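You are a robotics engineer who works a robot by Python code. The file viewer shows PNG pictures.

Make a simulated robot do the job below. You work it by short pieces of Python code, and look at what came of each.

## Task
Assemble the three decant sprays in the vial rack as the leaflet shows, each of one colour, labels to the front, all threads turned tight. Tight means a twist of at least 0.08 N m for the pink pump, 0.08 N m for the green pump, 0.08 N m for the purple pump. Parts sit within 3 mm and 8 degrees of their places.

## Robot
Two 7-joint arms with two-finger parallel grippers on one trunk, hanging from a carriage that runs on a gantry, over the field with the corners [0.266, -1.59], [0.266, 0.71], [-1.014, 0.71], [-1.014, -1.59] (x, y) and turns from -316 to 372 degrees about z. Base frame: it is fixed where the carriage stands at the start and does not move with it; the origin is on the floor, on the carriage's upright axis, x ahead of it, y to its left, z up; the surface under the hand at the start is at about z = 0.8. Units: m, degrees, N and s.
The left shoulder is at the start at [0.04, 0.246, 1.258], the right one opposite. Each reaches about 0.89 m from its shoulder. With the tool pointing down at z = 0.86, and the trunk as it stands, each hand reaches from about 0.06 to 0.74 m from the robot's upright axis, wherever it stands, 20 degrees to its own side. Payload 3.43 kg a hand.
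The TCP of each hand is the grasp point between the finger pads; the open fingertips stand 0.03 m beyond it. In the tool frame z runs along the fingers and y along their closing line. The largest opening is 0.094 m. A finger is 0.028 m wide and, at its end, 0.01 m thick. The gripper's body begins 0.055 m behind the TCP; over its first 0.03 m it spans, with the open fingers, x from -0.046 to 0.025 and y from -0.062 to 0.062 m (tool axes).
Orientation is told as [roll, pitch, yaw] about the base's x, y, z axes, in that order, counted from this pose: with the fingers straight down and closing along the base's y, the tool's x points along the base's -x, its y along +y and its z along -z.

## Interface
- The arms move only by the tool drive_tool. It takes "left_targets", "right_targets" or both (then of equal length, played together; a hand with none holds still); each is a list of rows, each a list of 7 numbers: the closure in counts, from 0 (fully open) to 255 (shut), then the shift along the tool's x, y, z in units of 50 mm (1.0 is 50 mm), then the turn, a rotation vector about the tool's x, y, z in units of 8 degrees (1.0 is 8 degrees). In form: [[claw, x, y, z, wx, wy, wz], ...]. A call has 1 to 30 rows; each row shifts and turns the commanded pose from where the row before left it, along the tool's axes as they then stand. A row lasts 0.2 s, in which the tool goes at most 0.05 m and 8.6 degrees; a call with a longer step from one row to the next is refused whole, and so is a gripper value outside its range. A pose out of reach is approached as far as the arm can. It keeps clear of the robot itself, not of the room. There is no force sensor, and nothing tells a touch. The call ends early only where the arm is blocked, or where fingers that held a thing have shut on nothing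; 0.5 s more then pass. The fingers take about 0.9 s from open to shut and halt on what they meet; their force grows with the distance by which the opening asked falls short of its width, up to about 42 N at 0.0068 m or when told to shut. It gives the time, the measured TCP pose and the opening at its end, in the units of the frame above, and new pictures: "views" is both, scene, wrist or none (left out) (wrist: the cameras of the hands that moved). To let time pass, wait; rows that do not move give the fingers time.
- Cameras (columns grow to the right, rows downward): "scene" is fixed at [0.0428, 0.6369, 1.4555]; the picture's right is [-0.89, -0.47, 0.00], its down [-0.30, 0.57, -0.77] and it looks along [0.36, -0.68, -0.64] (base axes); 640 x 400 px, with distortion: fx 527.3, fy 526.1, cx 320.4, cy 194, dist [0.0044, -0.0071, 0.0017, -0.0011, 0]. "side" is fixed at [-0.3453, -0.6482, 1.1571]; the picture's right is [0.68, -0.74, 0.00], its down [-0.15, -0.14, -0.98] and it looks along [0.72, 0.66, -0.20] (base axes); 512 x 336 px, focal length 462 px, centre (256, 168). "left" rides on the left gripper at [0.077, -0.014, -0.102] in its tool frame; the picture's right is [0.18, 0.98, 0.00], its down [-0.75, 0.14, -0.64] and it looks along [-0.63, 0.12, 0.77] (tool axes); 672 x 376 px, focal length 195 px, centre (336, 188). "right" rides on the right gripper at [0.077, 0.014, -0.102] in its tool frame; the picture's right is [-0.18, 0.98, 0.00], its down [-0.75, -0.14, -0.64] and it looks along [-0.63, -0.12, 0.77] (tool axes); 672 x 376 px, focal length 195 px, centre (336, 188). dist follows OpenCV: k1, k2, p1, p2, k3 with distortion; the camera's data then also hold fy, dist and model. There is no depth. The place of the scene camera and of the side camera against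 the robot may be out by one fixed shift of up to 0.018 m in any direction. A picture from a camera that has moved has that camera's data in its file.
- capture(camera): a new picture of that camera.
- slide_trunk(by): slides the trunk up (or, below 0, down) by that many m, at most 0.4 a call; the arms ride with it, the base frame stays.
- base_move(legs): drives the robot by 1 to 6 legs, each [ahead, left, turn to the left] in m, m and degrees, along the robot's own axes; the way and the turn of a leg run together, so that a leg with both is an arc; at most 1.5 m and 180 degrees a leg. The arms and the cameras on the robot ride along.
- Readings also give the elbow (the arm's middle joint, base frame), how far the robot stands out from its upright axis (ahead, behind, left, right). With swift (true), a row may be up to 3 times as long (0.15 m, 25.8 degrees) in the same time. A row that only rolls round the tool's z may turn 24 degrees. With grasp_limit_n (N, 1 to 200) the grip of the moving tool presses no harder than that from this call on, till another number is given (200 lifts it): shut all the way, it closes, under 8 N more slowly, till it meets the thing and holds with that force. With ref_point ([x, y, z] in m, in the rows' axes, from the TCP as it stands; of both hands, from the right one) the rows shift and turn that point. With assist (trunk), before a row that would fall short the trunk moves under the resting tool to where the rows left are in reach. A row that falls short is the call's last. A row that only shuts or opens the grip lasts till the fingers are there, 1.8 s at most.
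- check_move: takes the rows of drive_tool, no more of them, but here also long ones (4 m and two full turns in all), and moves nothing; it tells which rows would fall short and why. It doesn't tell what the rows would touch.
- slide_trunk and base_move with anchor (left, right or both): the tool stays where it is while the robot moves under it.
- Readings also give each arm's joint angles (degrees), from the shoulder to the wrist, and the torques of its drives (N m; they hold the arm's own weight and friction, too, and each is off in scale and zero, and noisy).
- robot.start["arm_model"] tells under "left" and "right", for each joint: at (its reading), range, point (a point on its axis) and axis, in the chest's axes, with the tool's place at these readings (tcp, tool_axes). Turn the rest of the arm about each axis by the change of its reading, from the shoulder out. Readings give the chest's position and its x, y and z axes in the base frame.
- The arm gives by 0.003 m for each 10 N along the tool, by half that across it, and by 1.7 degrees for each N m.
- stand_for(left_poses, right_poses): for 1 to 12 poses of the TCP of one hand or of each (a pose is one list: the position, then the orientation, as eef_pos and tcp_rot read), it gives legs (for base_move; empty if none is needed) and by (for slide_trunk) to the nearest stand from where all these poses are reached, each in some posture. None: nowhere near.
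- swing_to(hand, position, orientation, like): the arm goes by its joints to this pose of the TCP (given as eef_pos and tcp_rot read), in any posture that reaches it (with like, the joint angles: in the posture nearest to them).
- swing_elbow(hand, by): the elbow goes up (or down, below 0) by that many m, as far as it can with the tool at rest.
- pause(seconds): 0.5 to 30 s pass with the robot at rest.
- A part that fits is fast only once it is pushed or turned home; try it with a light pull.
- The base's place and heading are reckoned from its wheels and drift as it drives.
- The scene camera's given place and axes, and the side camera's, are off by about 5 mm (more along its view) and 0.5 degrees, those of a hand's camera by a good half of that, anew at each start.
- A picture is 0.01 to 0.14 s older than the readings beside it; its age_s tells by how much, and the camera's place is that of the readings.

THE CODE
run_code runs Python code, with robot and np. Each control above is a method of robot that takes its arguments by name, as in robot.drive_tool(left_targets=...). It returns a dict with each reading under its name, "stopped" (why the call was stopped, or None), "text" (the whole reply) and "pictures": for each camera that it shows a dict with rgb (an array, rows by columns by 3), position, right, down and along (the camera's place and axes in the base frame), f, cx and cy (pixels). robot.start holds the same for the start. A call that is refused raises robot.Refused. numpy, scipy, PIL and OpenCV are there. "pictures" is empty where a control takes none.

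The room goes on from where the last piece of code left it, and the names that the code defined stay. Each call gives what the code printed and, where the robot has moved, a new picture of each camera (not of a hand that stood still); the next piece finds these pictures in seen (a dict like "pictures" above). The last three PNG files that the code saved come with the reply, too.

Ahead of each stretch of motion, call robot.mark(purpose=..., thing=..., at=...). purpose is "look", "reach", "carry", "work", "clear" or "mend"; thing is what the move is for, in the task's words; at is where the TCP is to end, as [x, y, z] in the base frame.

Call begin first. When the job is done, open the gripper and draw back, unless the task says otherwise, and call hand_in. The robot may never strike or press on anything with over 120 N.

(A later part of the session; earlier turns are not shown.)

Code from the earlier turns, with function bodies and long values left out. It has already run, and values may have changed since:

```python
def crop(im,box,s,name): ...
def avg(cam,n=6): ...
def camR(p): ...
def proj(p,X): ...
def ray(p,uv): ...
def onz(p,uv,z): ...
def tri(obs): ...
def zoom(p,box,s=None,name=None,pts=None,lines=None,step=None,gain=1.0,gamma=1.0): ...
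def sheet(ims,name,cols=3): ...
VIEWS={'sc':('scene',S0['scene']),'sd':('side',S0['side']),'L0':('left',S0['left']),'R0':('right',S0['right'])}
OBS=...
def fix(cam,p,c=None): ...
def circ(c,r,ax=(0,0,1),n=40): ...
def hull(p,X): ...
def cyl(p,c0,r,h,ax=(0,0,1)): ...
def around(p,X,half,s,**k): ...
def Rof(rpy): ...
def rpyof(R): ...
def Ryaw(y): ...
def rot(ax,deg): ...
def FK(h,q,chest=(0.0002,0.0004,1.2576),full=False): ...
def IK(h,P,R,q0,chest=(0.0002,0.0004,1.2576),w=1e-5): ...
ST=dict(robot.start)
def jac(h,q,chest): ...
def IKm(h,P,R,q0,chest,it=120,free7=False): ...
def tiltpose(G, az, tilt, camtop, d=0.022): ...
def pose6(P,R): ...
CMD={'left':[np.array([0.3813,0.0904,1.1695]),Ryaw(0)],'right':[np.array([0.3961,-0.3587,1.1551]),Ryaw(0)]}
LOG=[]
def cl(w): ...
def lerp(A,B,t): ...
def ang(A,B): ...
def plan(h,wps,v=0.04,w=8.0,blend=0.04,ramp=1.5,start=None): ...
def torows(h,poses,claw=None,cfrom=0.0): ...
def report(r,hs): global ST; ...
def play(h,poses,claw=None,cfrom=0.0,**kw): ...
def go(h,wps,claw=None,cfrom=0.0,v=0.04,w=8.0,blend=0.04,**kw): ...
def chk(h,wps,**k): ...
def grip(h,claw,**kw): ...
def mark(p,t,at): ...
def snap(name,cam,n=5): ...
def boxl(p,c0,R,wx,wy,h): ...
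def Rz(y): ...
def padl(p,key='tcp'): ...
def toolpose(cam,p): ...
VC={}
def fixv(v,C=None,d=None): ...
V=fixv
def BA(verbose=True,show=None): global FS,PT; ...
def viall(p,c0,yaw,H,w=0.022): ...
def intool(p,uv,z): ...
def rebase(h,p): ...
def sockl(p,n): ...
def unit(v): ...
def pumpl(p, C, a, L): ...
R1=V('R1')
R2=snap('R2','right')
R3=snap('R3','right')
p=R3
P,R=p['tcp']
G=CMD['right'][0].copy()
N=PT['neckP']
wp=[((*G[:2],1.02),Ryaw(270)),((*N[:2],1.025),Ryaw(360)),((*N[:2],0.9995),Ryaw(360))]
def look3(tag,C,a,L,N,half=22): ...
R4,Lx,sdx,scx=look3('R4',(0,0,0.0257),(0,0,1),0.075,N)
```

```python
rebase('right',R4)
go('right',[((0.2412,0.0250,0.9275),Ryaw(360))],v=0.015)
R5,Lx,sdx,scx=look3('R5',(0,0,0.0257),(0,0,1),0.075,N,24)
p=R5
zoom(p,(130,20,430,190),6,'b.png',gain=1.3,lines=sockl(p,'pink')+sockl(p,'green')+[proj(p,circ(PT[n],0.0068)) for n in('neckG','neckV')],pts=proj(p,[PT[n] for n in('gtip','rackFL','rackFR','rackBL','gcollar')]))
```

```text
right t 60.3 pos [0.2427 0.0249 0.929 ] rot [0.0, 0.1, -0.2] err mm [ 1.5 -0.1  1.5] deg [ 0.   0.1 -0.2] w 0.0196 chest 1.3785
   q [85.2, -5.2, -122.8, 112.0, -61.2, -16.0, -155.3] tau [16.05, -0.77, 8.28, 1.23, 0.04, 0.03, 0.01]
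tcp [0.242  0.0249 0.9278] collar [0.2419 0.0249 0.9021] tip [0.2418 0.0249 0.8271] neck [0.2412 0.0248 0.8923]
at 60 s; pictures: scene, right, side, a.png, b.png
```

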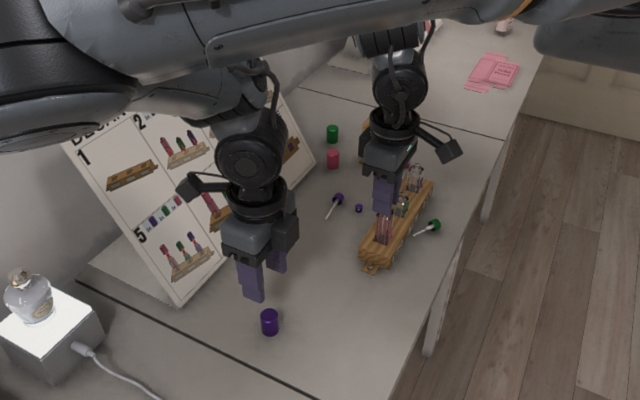

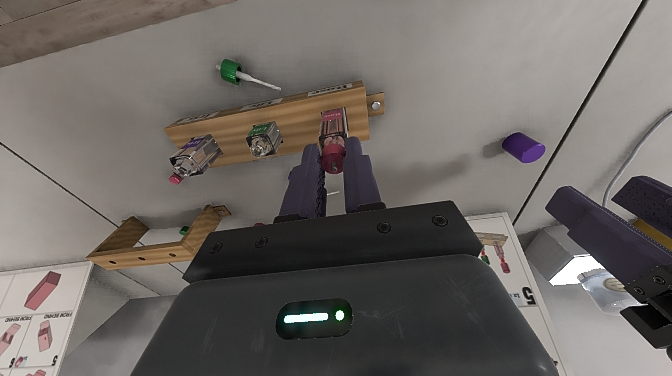

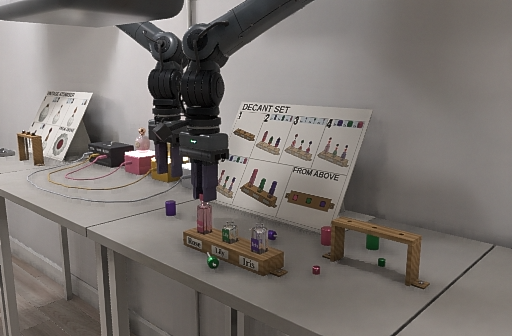

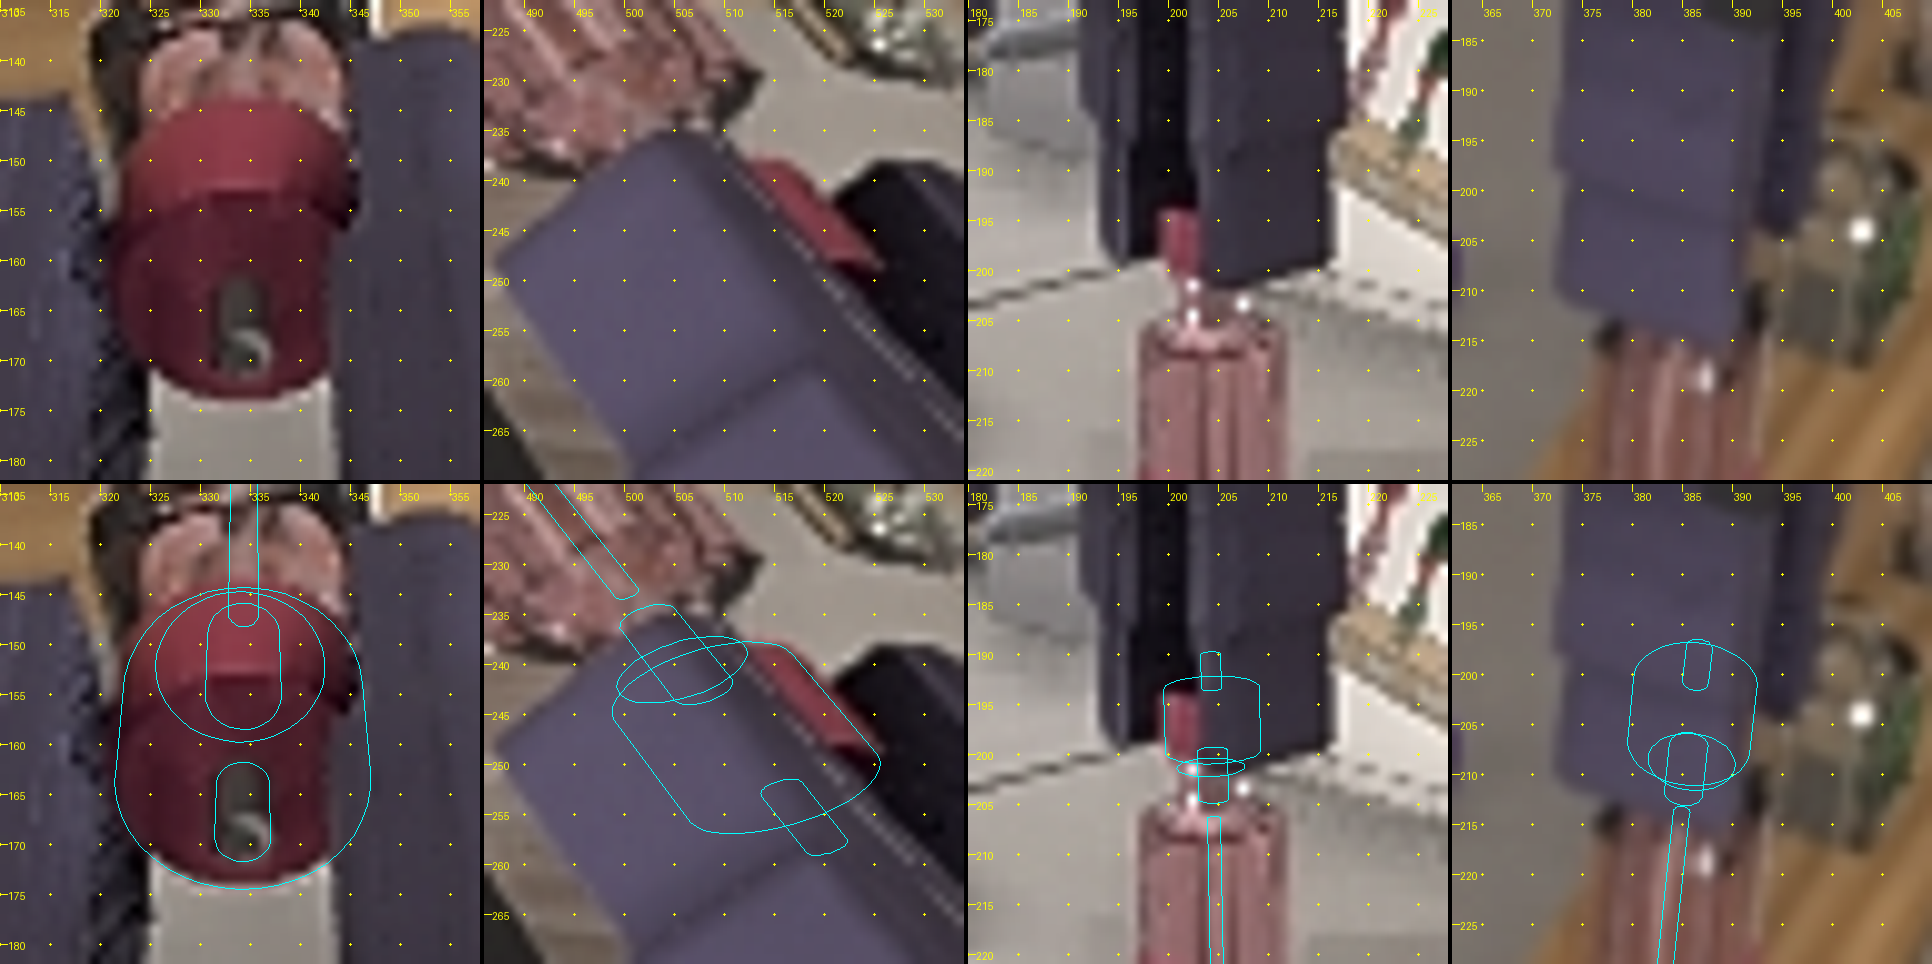

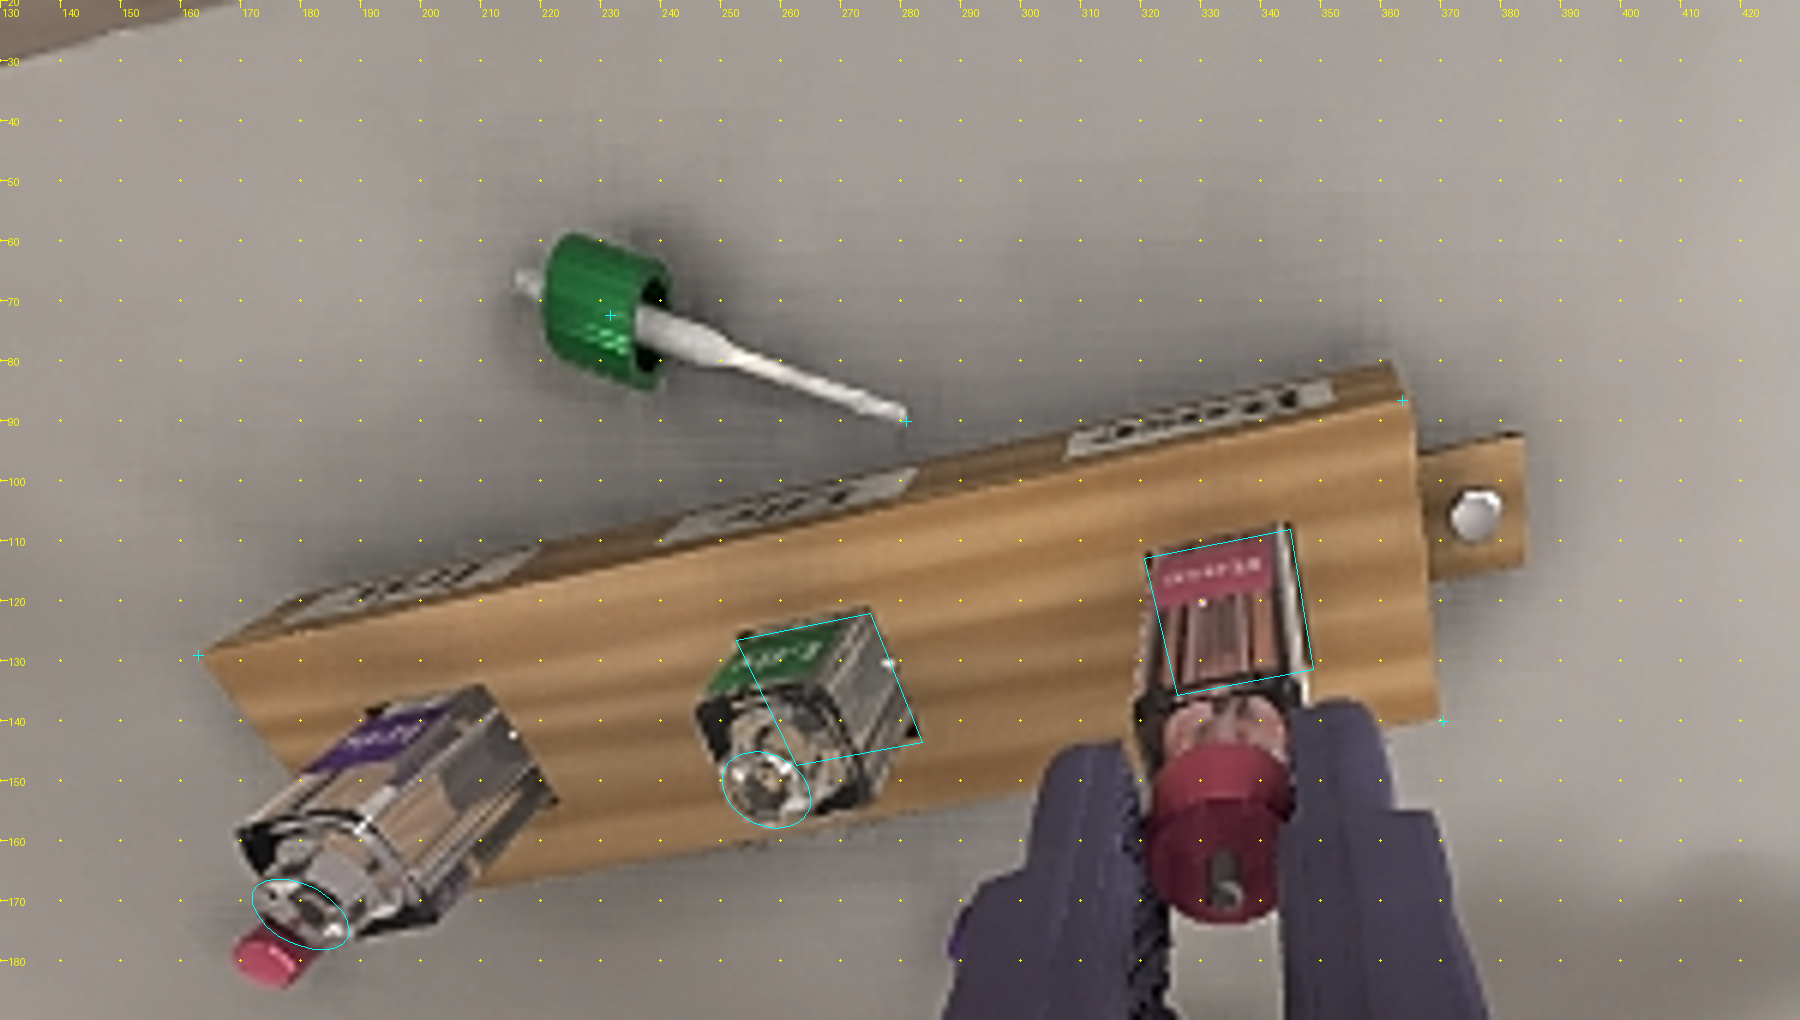

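```python
CMD['right'][0]=np.array([0.2426,0.0249,0.9280])
go('right',[((0.2413,0.025,0.9260),Ryaw(360)),((0.2413,0.025,0.9190),Ryaw(360))],v=0.003,blend=0.001)
R6,Lx,sdx,scx=look3('R6',(0,0,0.0257),(0,0,1),0.075,N-[0,0,0.000],24)
```

```text
right t 61.8 pos [0.2415 0.0239 0.9201] rot [0.0, 0.0, -0.3] err mm [ 0.2 -1.1  1.1] deg [ 0.   0.  -0.3] w 0.0197 chest 1.3782
   q [84.2, -5.6, -123.7, 111.1, -60.5, -16.8, -155.8] tau [15.22, -1.14, 7.98, 1.68, 0.09, 0.03, 0.03]
tcp [0.2405 0.0249 0.9193] collar [0.2405 0.0249 0.8936] tip [0.2405 0.0249 0.8186] neck [0.2412 0.0248 0.8923]
at 62 s; pictures: scene, right, side, a.png
```

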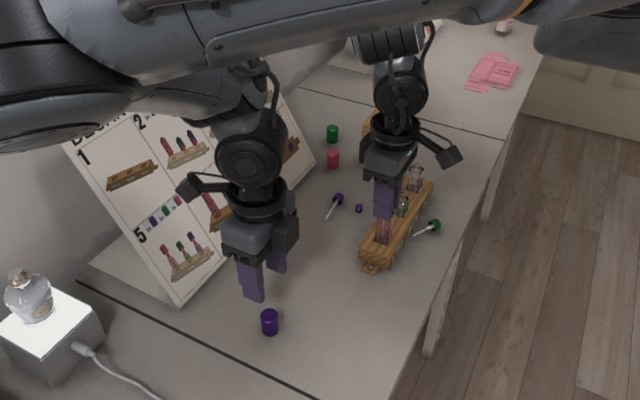

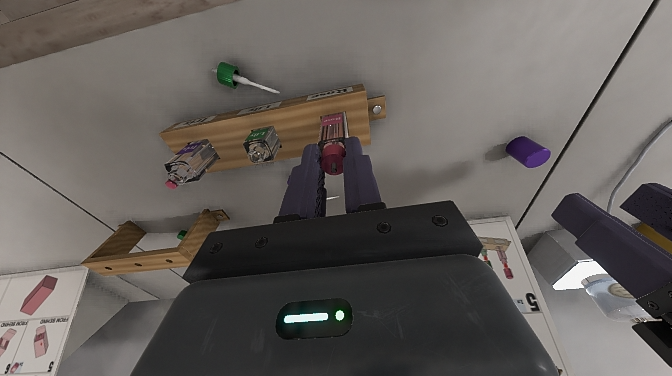

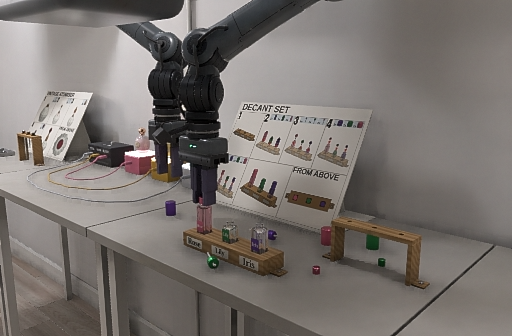

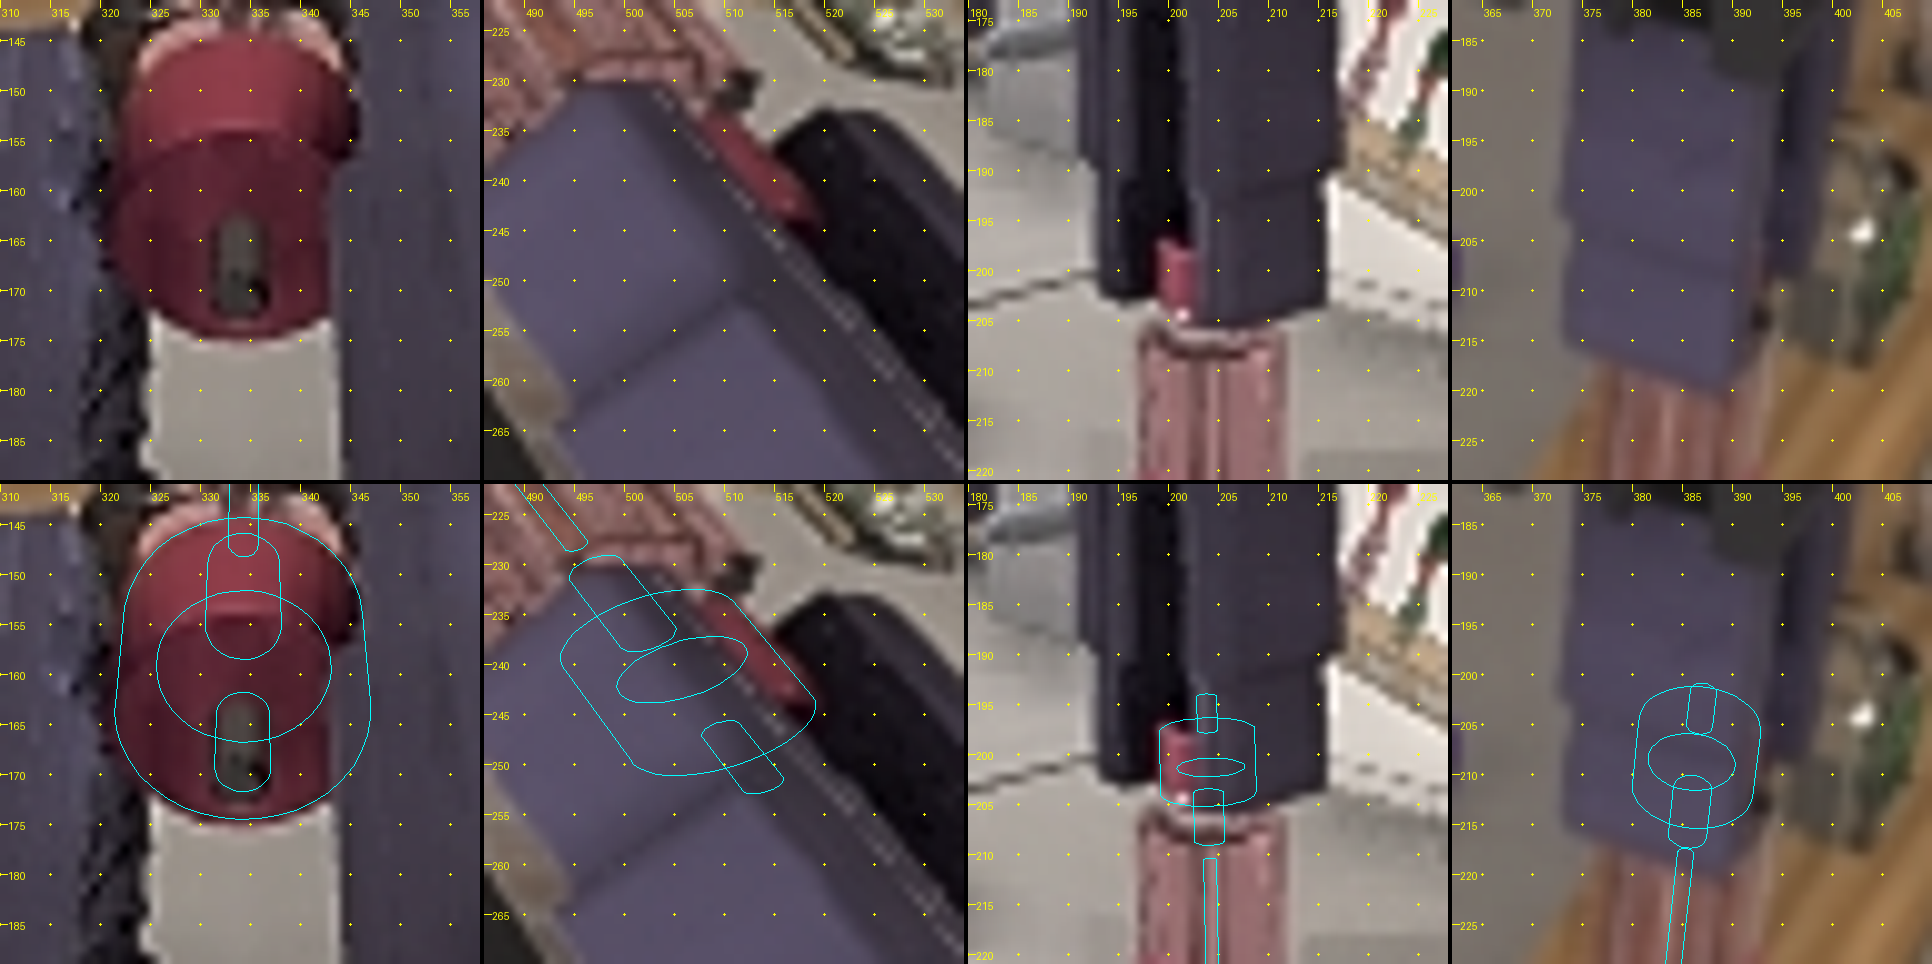

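```python
def roll(h,deg,dz=0.0,claw=None,step=23.9,**kw):
    n=int(np.ceil(abs(deg)/step));P,R=CMD[h]
    return play(h,[(P+np.array([0,0,dz])*(i+1)/n,R@rot((0,0,1),deg*(i+1)/n)) for i in range(n)],claw,**kw)
mark('work','pink pump',CMD['right'][0]-[0,0,0.002])
try: r=roll('right',160,-0.001,grasp_limit_n=12)
except robot.Refused as e: print('refused',e)
print([l for l in ST['text'].split('\n') if 'allow' in l])
R7,Lx,sdx,scx=look3('R7',(0,0,0.0257),(0,0,1),0.075,N-[0,0,0.000],24)
```

```text
right t 63.8 pos [0.241  0.0256 0.9193] rot [0.3, -0.1, -160.0] err mm [-0.3  0.6  1.3] deg [-0.3 -0.   0. ] w 0.0197 chest 1.3786
   q [74.5, -0.3, -114.6, 109.2, -72.0, -22.6, -0.8] tau [16.5, -0.97, 8.19, 2.59, -0.31, -0.18, 0.03]
["right joints allow a turn about the tool's z of: [170.0, -180.0]"]
tcp [0.2409 0.0247 0.9181] collar [0.2409 0.0246 0.8924] tip [0.241  0.0242 0.8174] neck [0.2412 0.0248 0.8923]
at 64 s; pictures: scene, right, side, a.png
```

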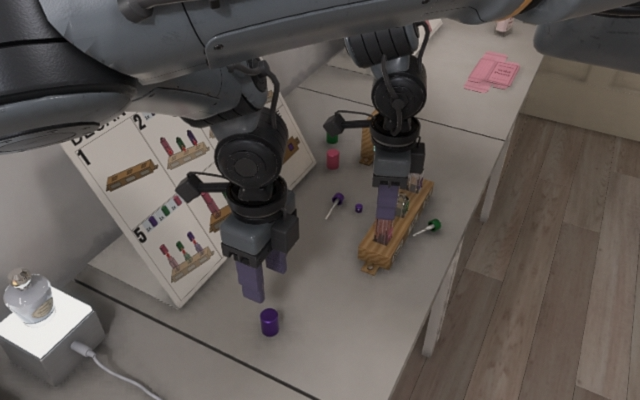

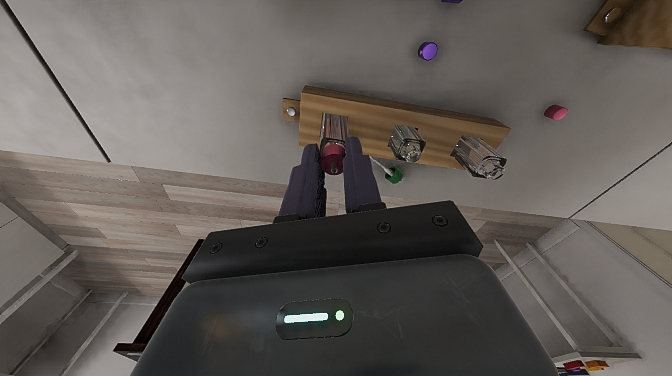

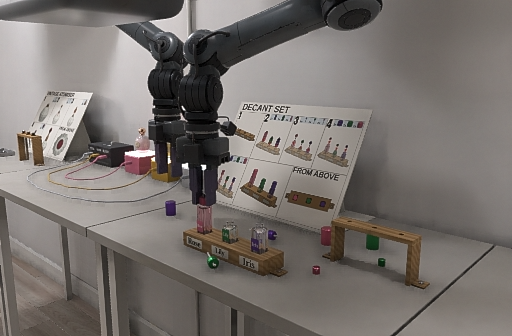

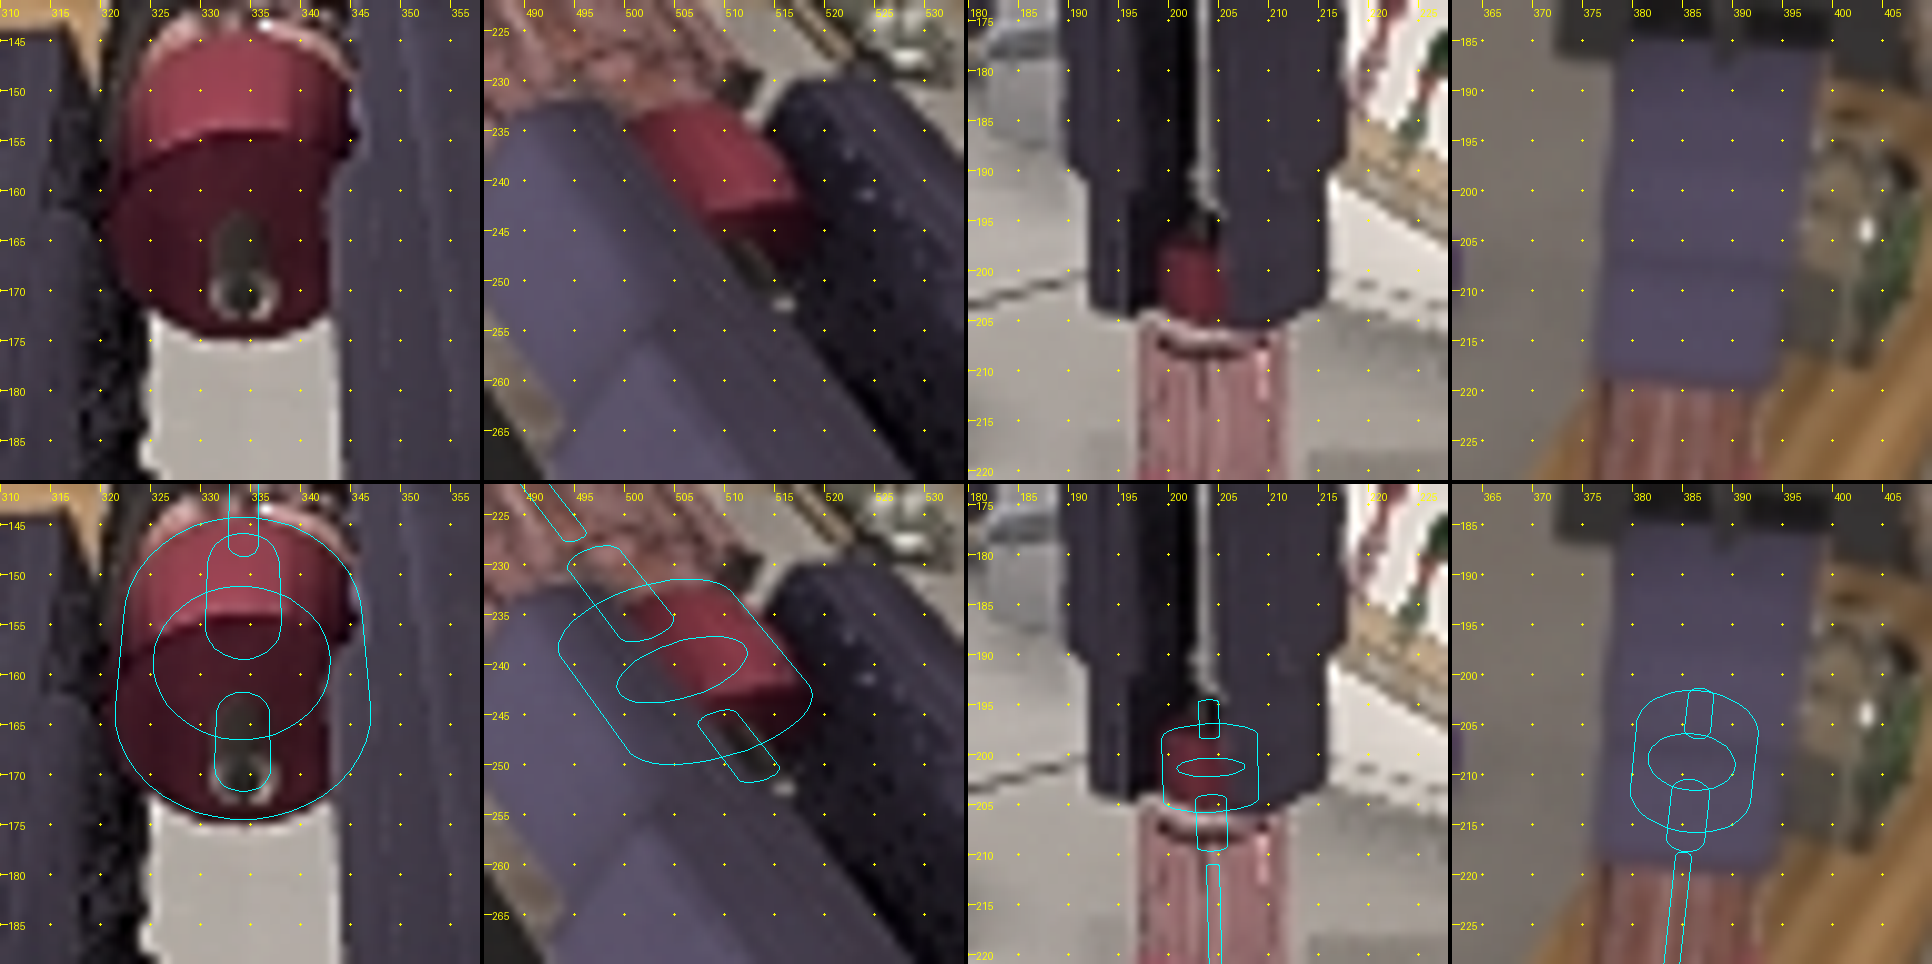

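```python
r=roll('right',160,-0.001)
print([l for l in ST['text'].split('\n') if 'allow' in l])
R8,Lx,sdx,scx=look3('R8',(0,0,0.0248),(0,0,1),0.075,N-[0,0,0.000],24)
sheet([zoom(p,(295,100,375,190),8,gain=1.4,lines=sockl(p,'pink')) for p in(R6,R7,R8)],'b.png',3)
```

```text
right t 65.7 pos [0.2408 0.0247 0.9183] rot [0.0, -0.1, 40.0] err mm [-0.5 -0.3  1.3] deg [ 0.1 -0.1 -0. ] w 0.0197 chest 1.3794
   q [73.7, 0.3, -114.1, 109.2, -72.3, -23.3, 158.7] tau [15.42, -2.11, 8.56, 2.45, -0.16, -0.07, 0.1]
["right joints allow a turn about the tool's z of: [10.0, -340.0]"]
tcp [0.2403 0.0249 0.918 ] collar [0.2403 0.025  0.8932] tip [0.2404 0.0251 0.8182] neck [0.2412 0.0248 0.8923]
at 66 s; pictures: scene, right, side, a.png, b.png
```

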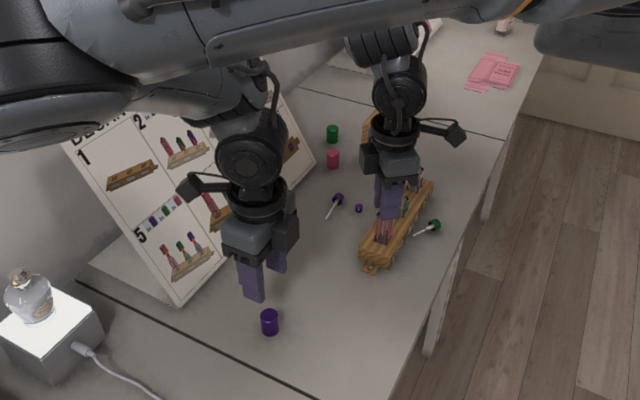

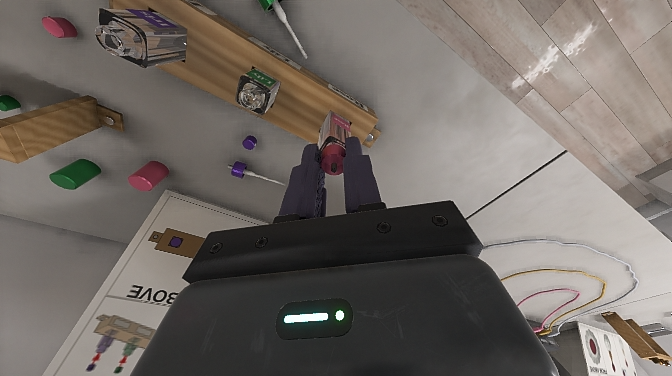

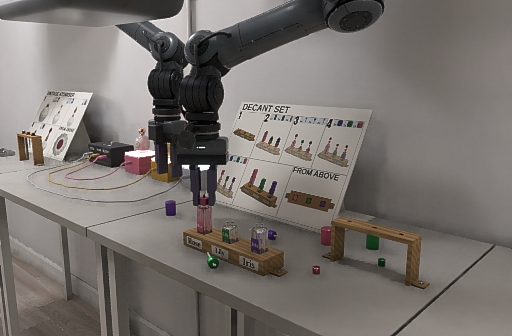

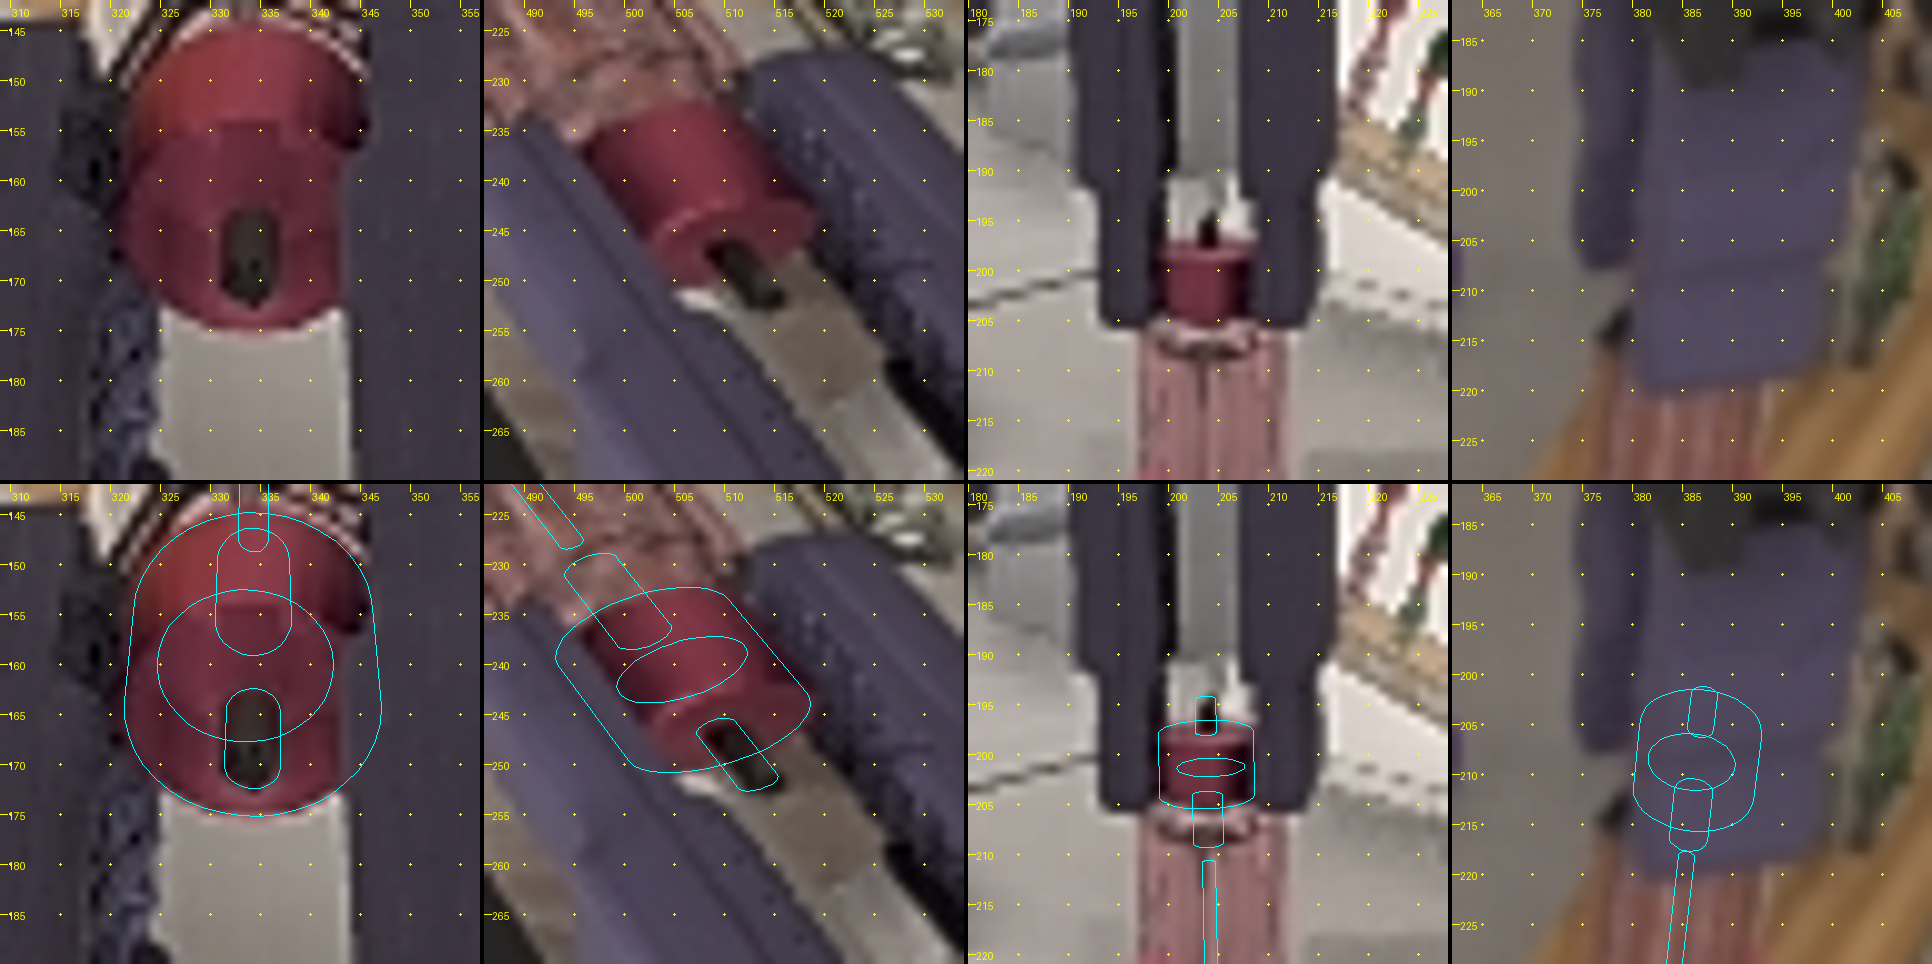

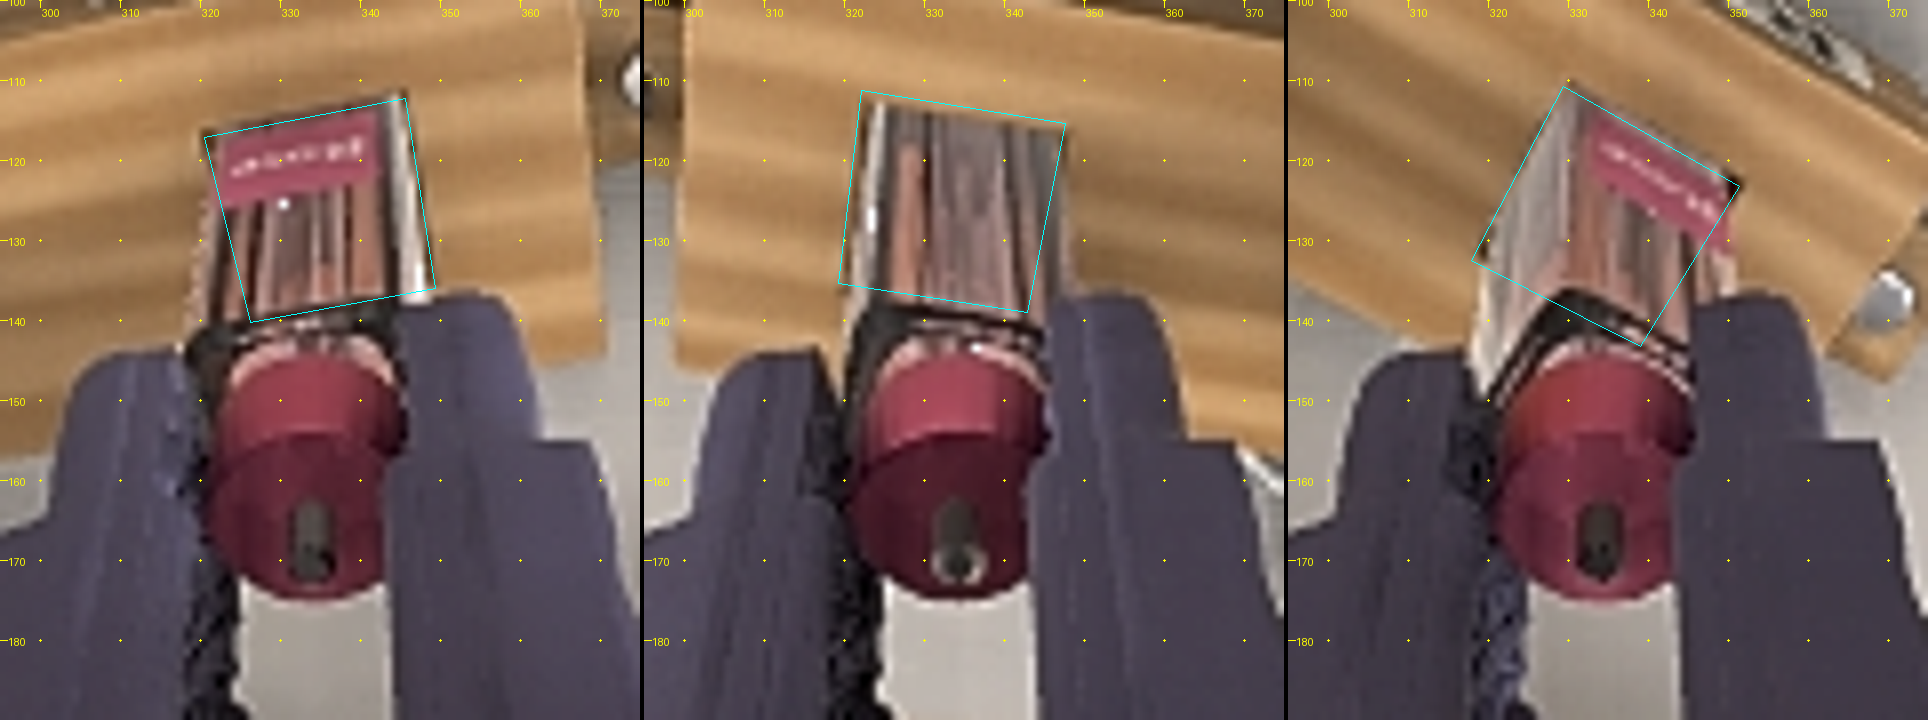

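```python
N=PT['neckP']
def neckl(p,N):
    return [proj(p,circ(N,0.0068)),proj(p,circ(N-[0,0,0.007],0.0068)),proj(p,circ(N-[0,0,0.0095],0.0105))]+boxl(p,N-[0,0,0.0095],Rz(0),0.0227,0.0227,-0.01)[:1]
a=V('L11');b=V('L13')
sheet([zoom(a,(410,20,495,115),9,gain=1.3,lines=neckl(a,N)),zoom(b,(35,105,125,170),10,gain=1.3,lines=neckl(b,N)),zoom(V('L10'),(420,175,490,235),10,gain=1.3,lines=neckl(V('L10'),N)),zoom(b,(35,105,125,170),10,gain=1.3)],'a.png',2)
print([ (l['time'],l['right_joint torques'][6],l['left_joint torques'][6]) for l in LOG])
```

```text
[(1.9, 0.06, -0.01), (3.1, 0.01, -0.03), (5.3, 0.05, -0.05), (6.8, 0.07, -0.03), (9.4, 0.04, -0.06), (11.1, 0.05, 0.01), (14.3, 0.04, -0.03), (15.6, 0.08, -0.05), (16.4, 0.06, -0.09), (18.4, -0.01, 0.03), (21.1, 0.03, -0.09), (23.2, 0.06, -0.03), (27.2, 0.04, 0.02), (28.5, 0.07, -0.09), (29.3, 0.05, -0.01), (32.1, 0.04, -0.01), (33.9, 0.03, -0.04), (38.8, 0.06, -0.11), (40.0, 0.05, -0.1), (41.0, 0.05, -0.05), (44.3, 0.08, -0.01), (50.2, 0.07, -0.04), (52.1, 0.03, -0.05), (54.2, 0.03, -0.04), (58.6, 0.1, -0.06), (60.3, 0.01, -0.01), (61.8, 0.03, 0.01), (63.8, 0.03, -0.02), (65.7, 0.1, 0.0)]
at 66 s; pictures: a.png
```

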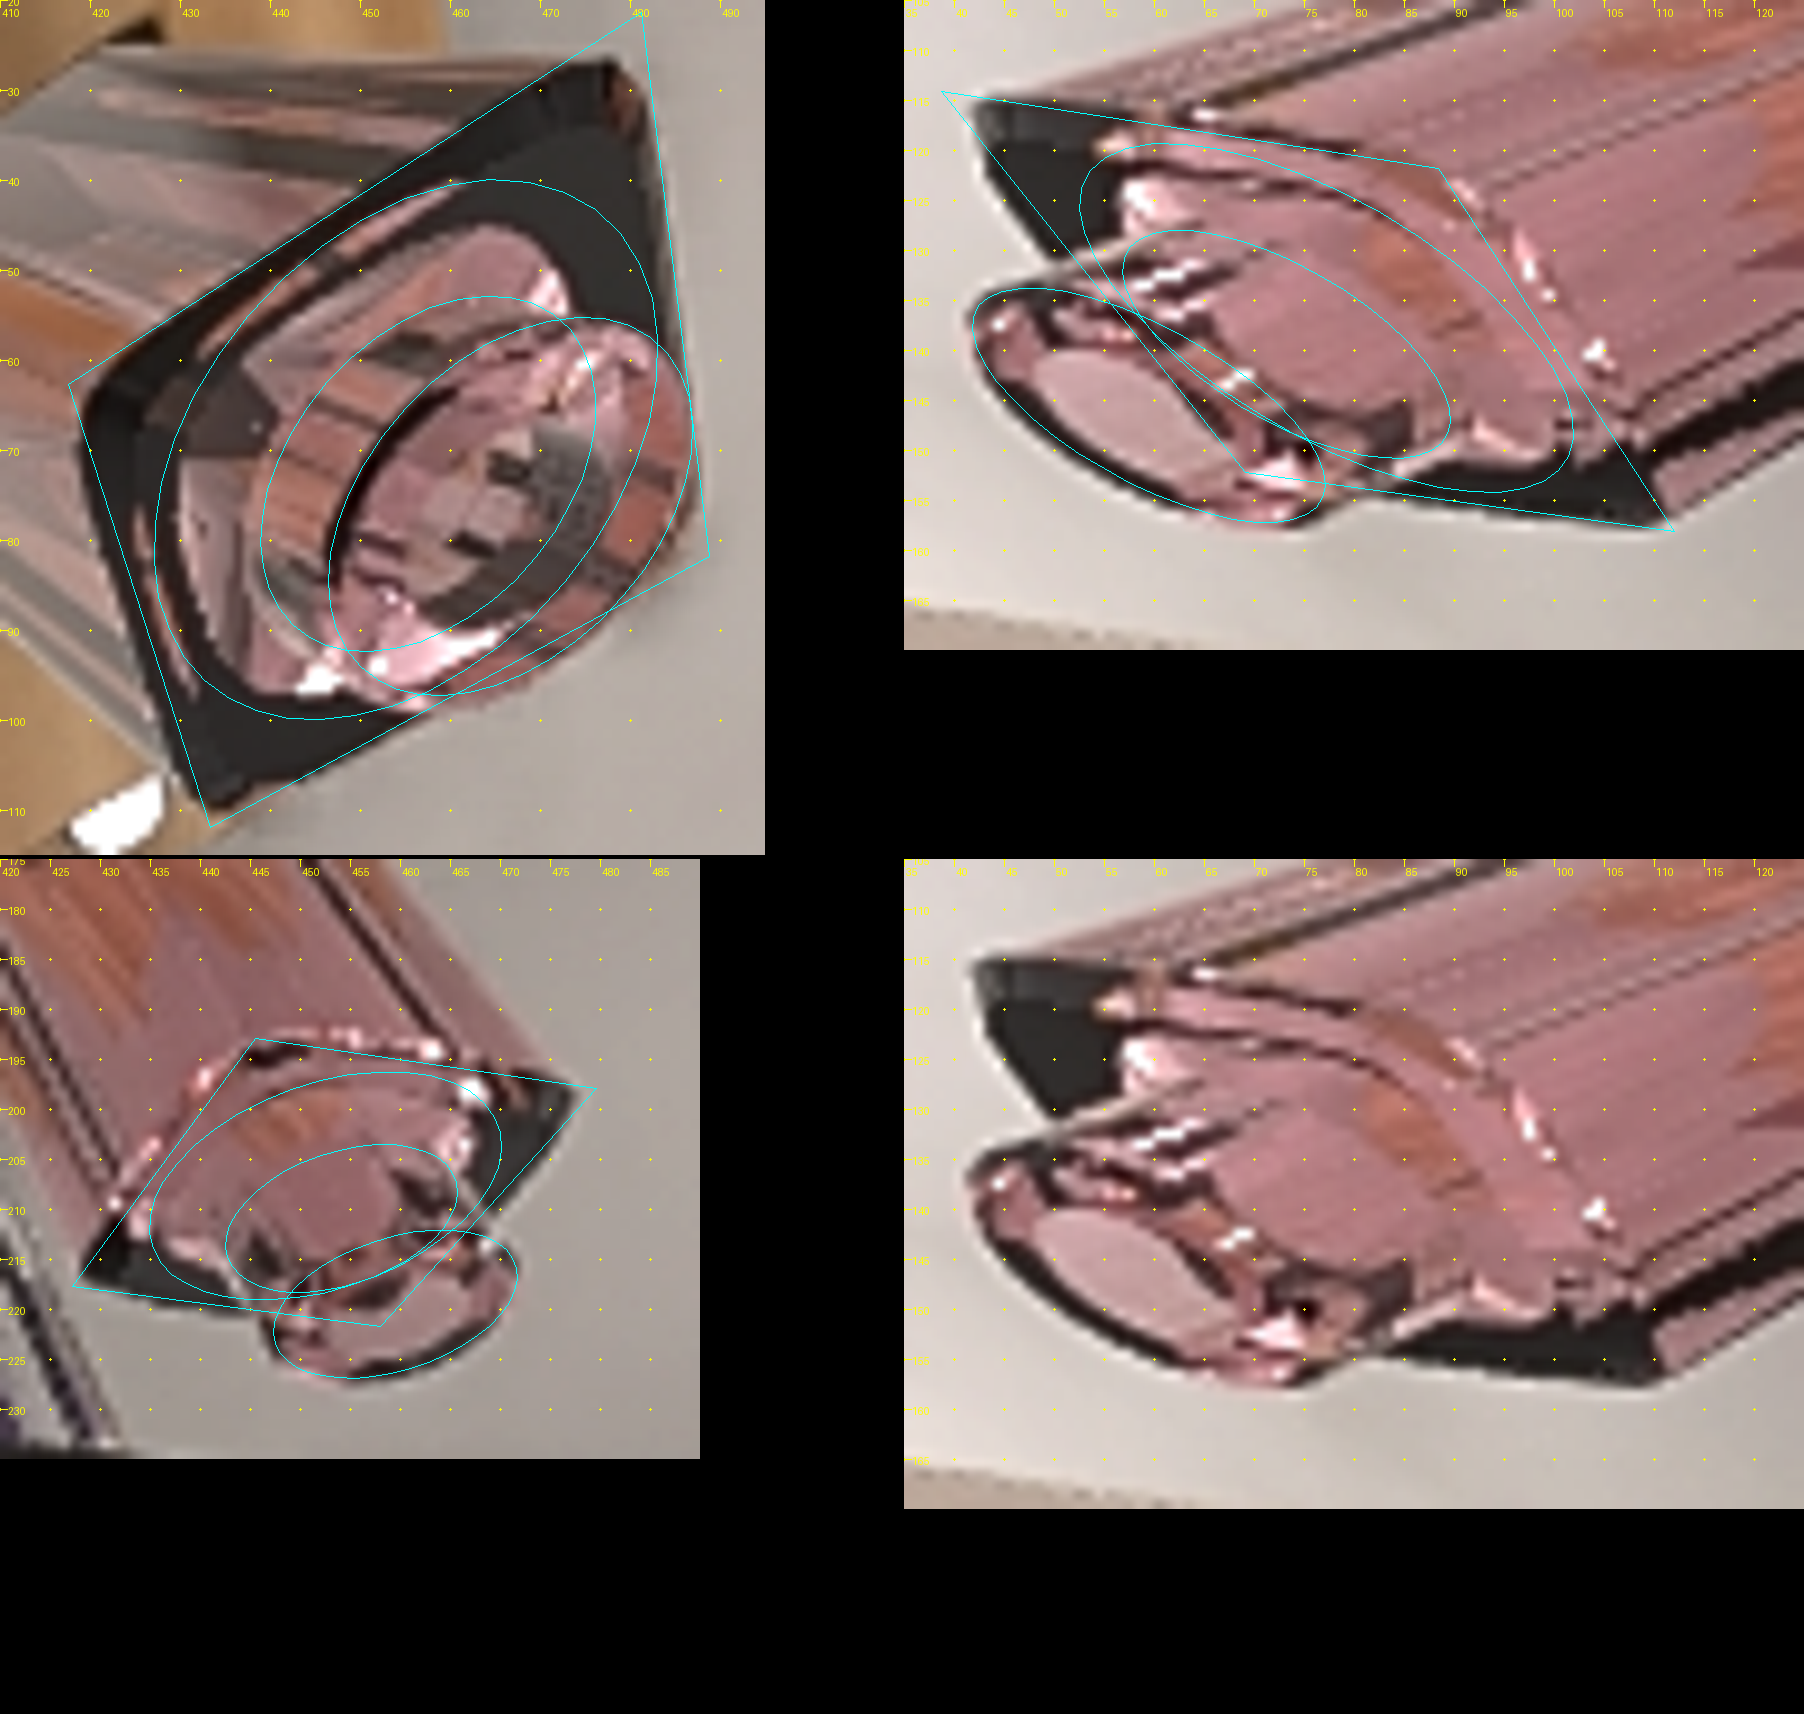

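```python
Lb,sb=Lx,sdx
mark('work','pink pump',CMD['right'][0])
grip('right',cl(0.030))
L_a=snap('La','left');s_a=snap('sa','side');R9=snap('R9','right')
sheet([zoom(Lb,(485,220,530,265),12,gain=1.5),zoom(sb,(185,180,230,225),12,gain=1.5),zoom(R8,(312,135,357,180),12,gain=1.5),zoom(L_a,(485,220,530,265),12,gain=1.5),zoom(s_a,(185,180,230,225),12,gain=1.5),zoom(R9,(312,135,357,180),12,gain=1.5)],'a.png',3)
```

```text
right t 66.4 pos [0.2408 0.0247 0.9182] rot [0.0, -0.1, 40.0] err mm [-0.5 -0.3  1.2] deg [ 0.1 -0.1 -0. ] w 0.0297 chest 1.3794
   q [73.6, 0.3, -114.1, 109.2, -72.3, -23.3, 158.7] tau [15.81, -2.4, 8.52, 2.62, -0.04, -0.07, 0.06]
at 66 s; pictures: scene, right, side, a.png
```

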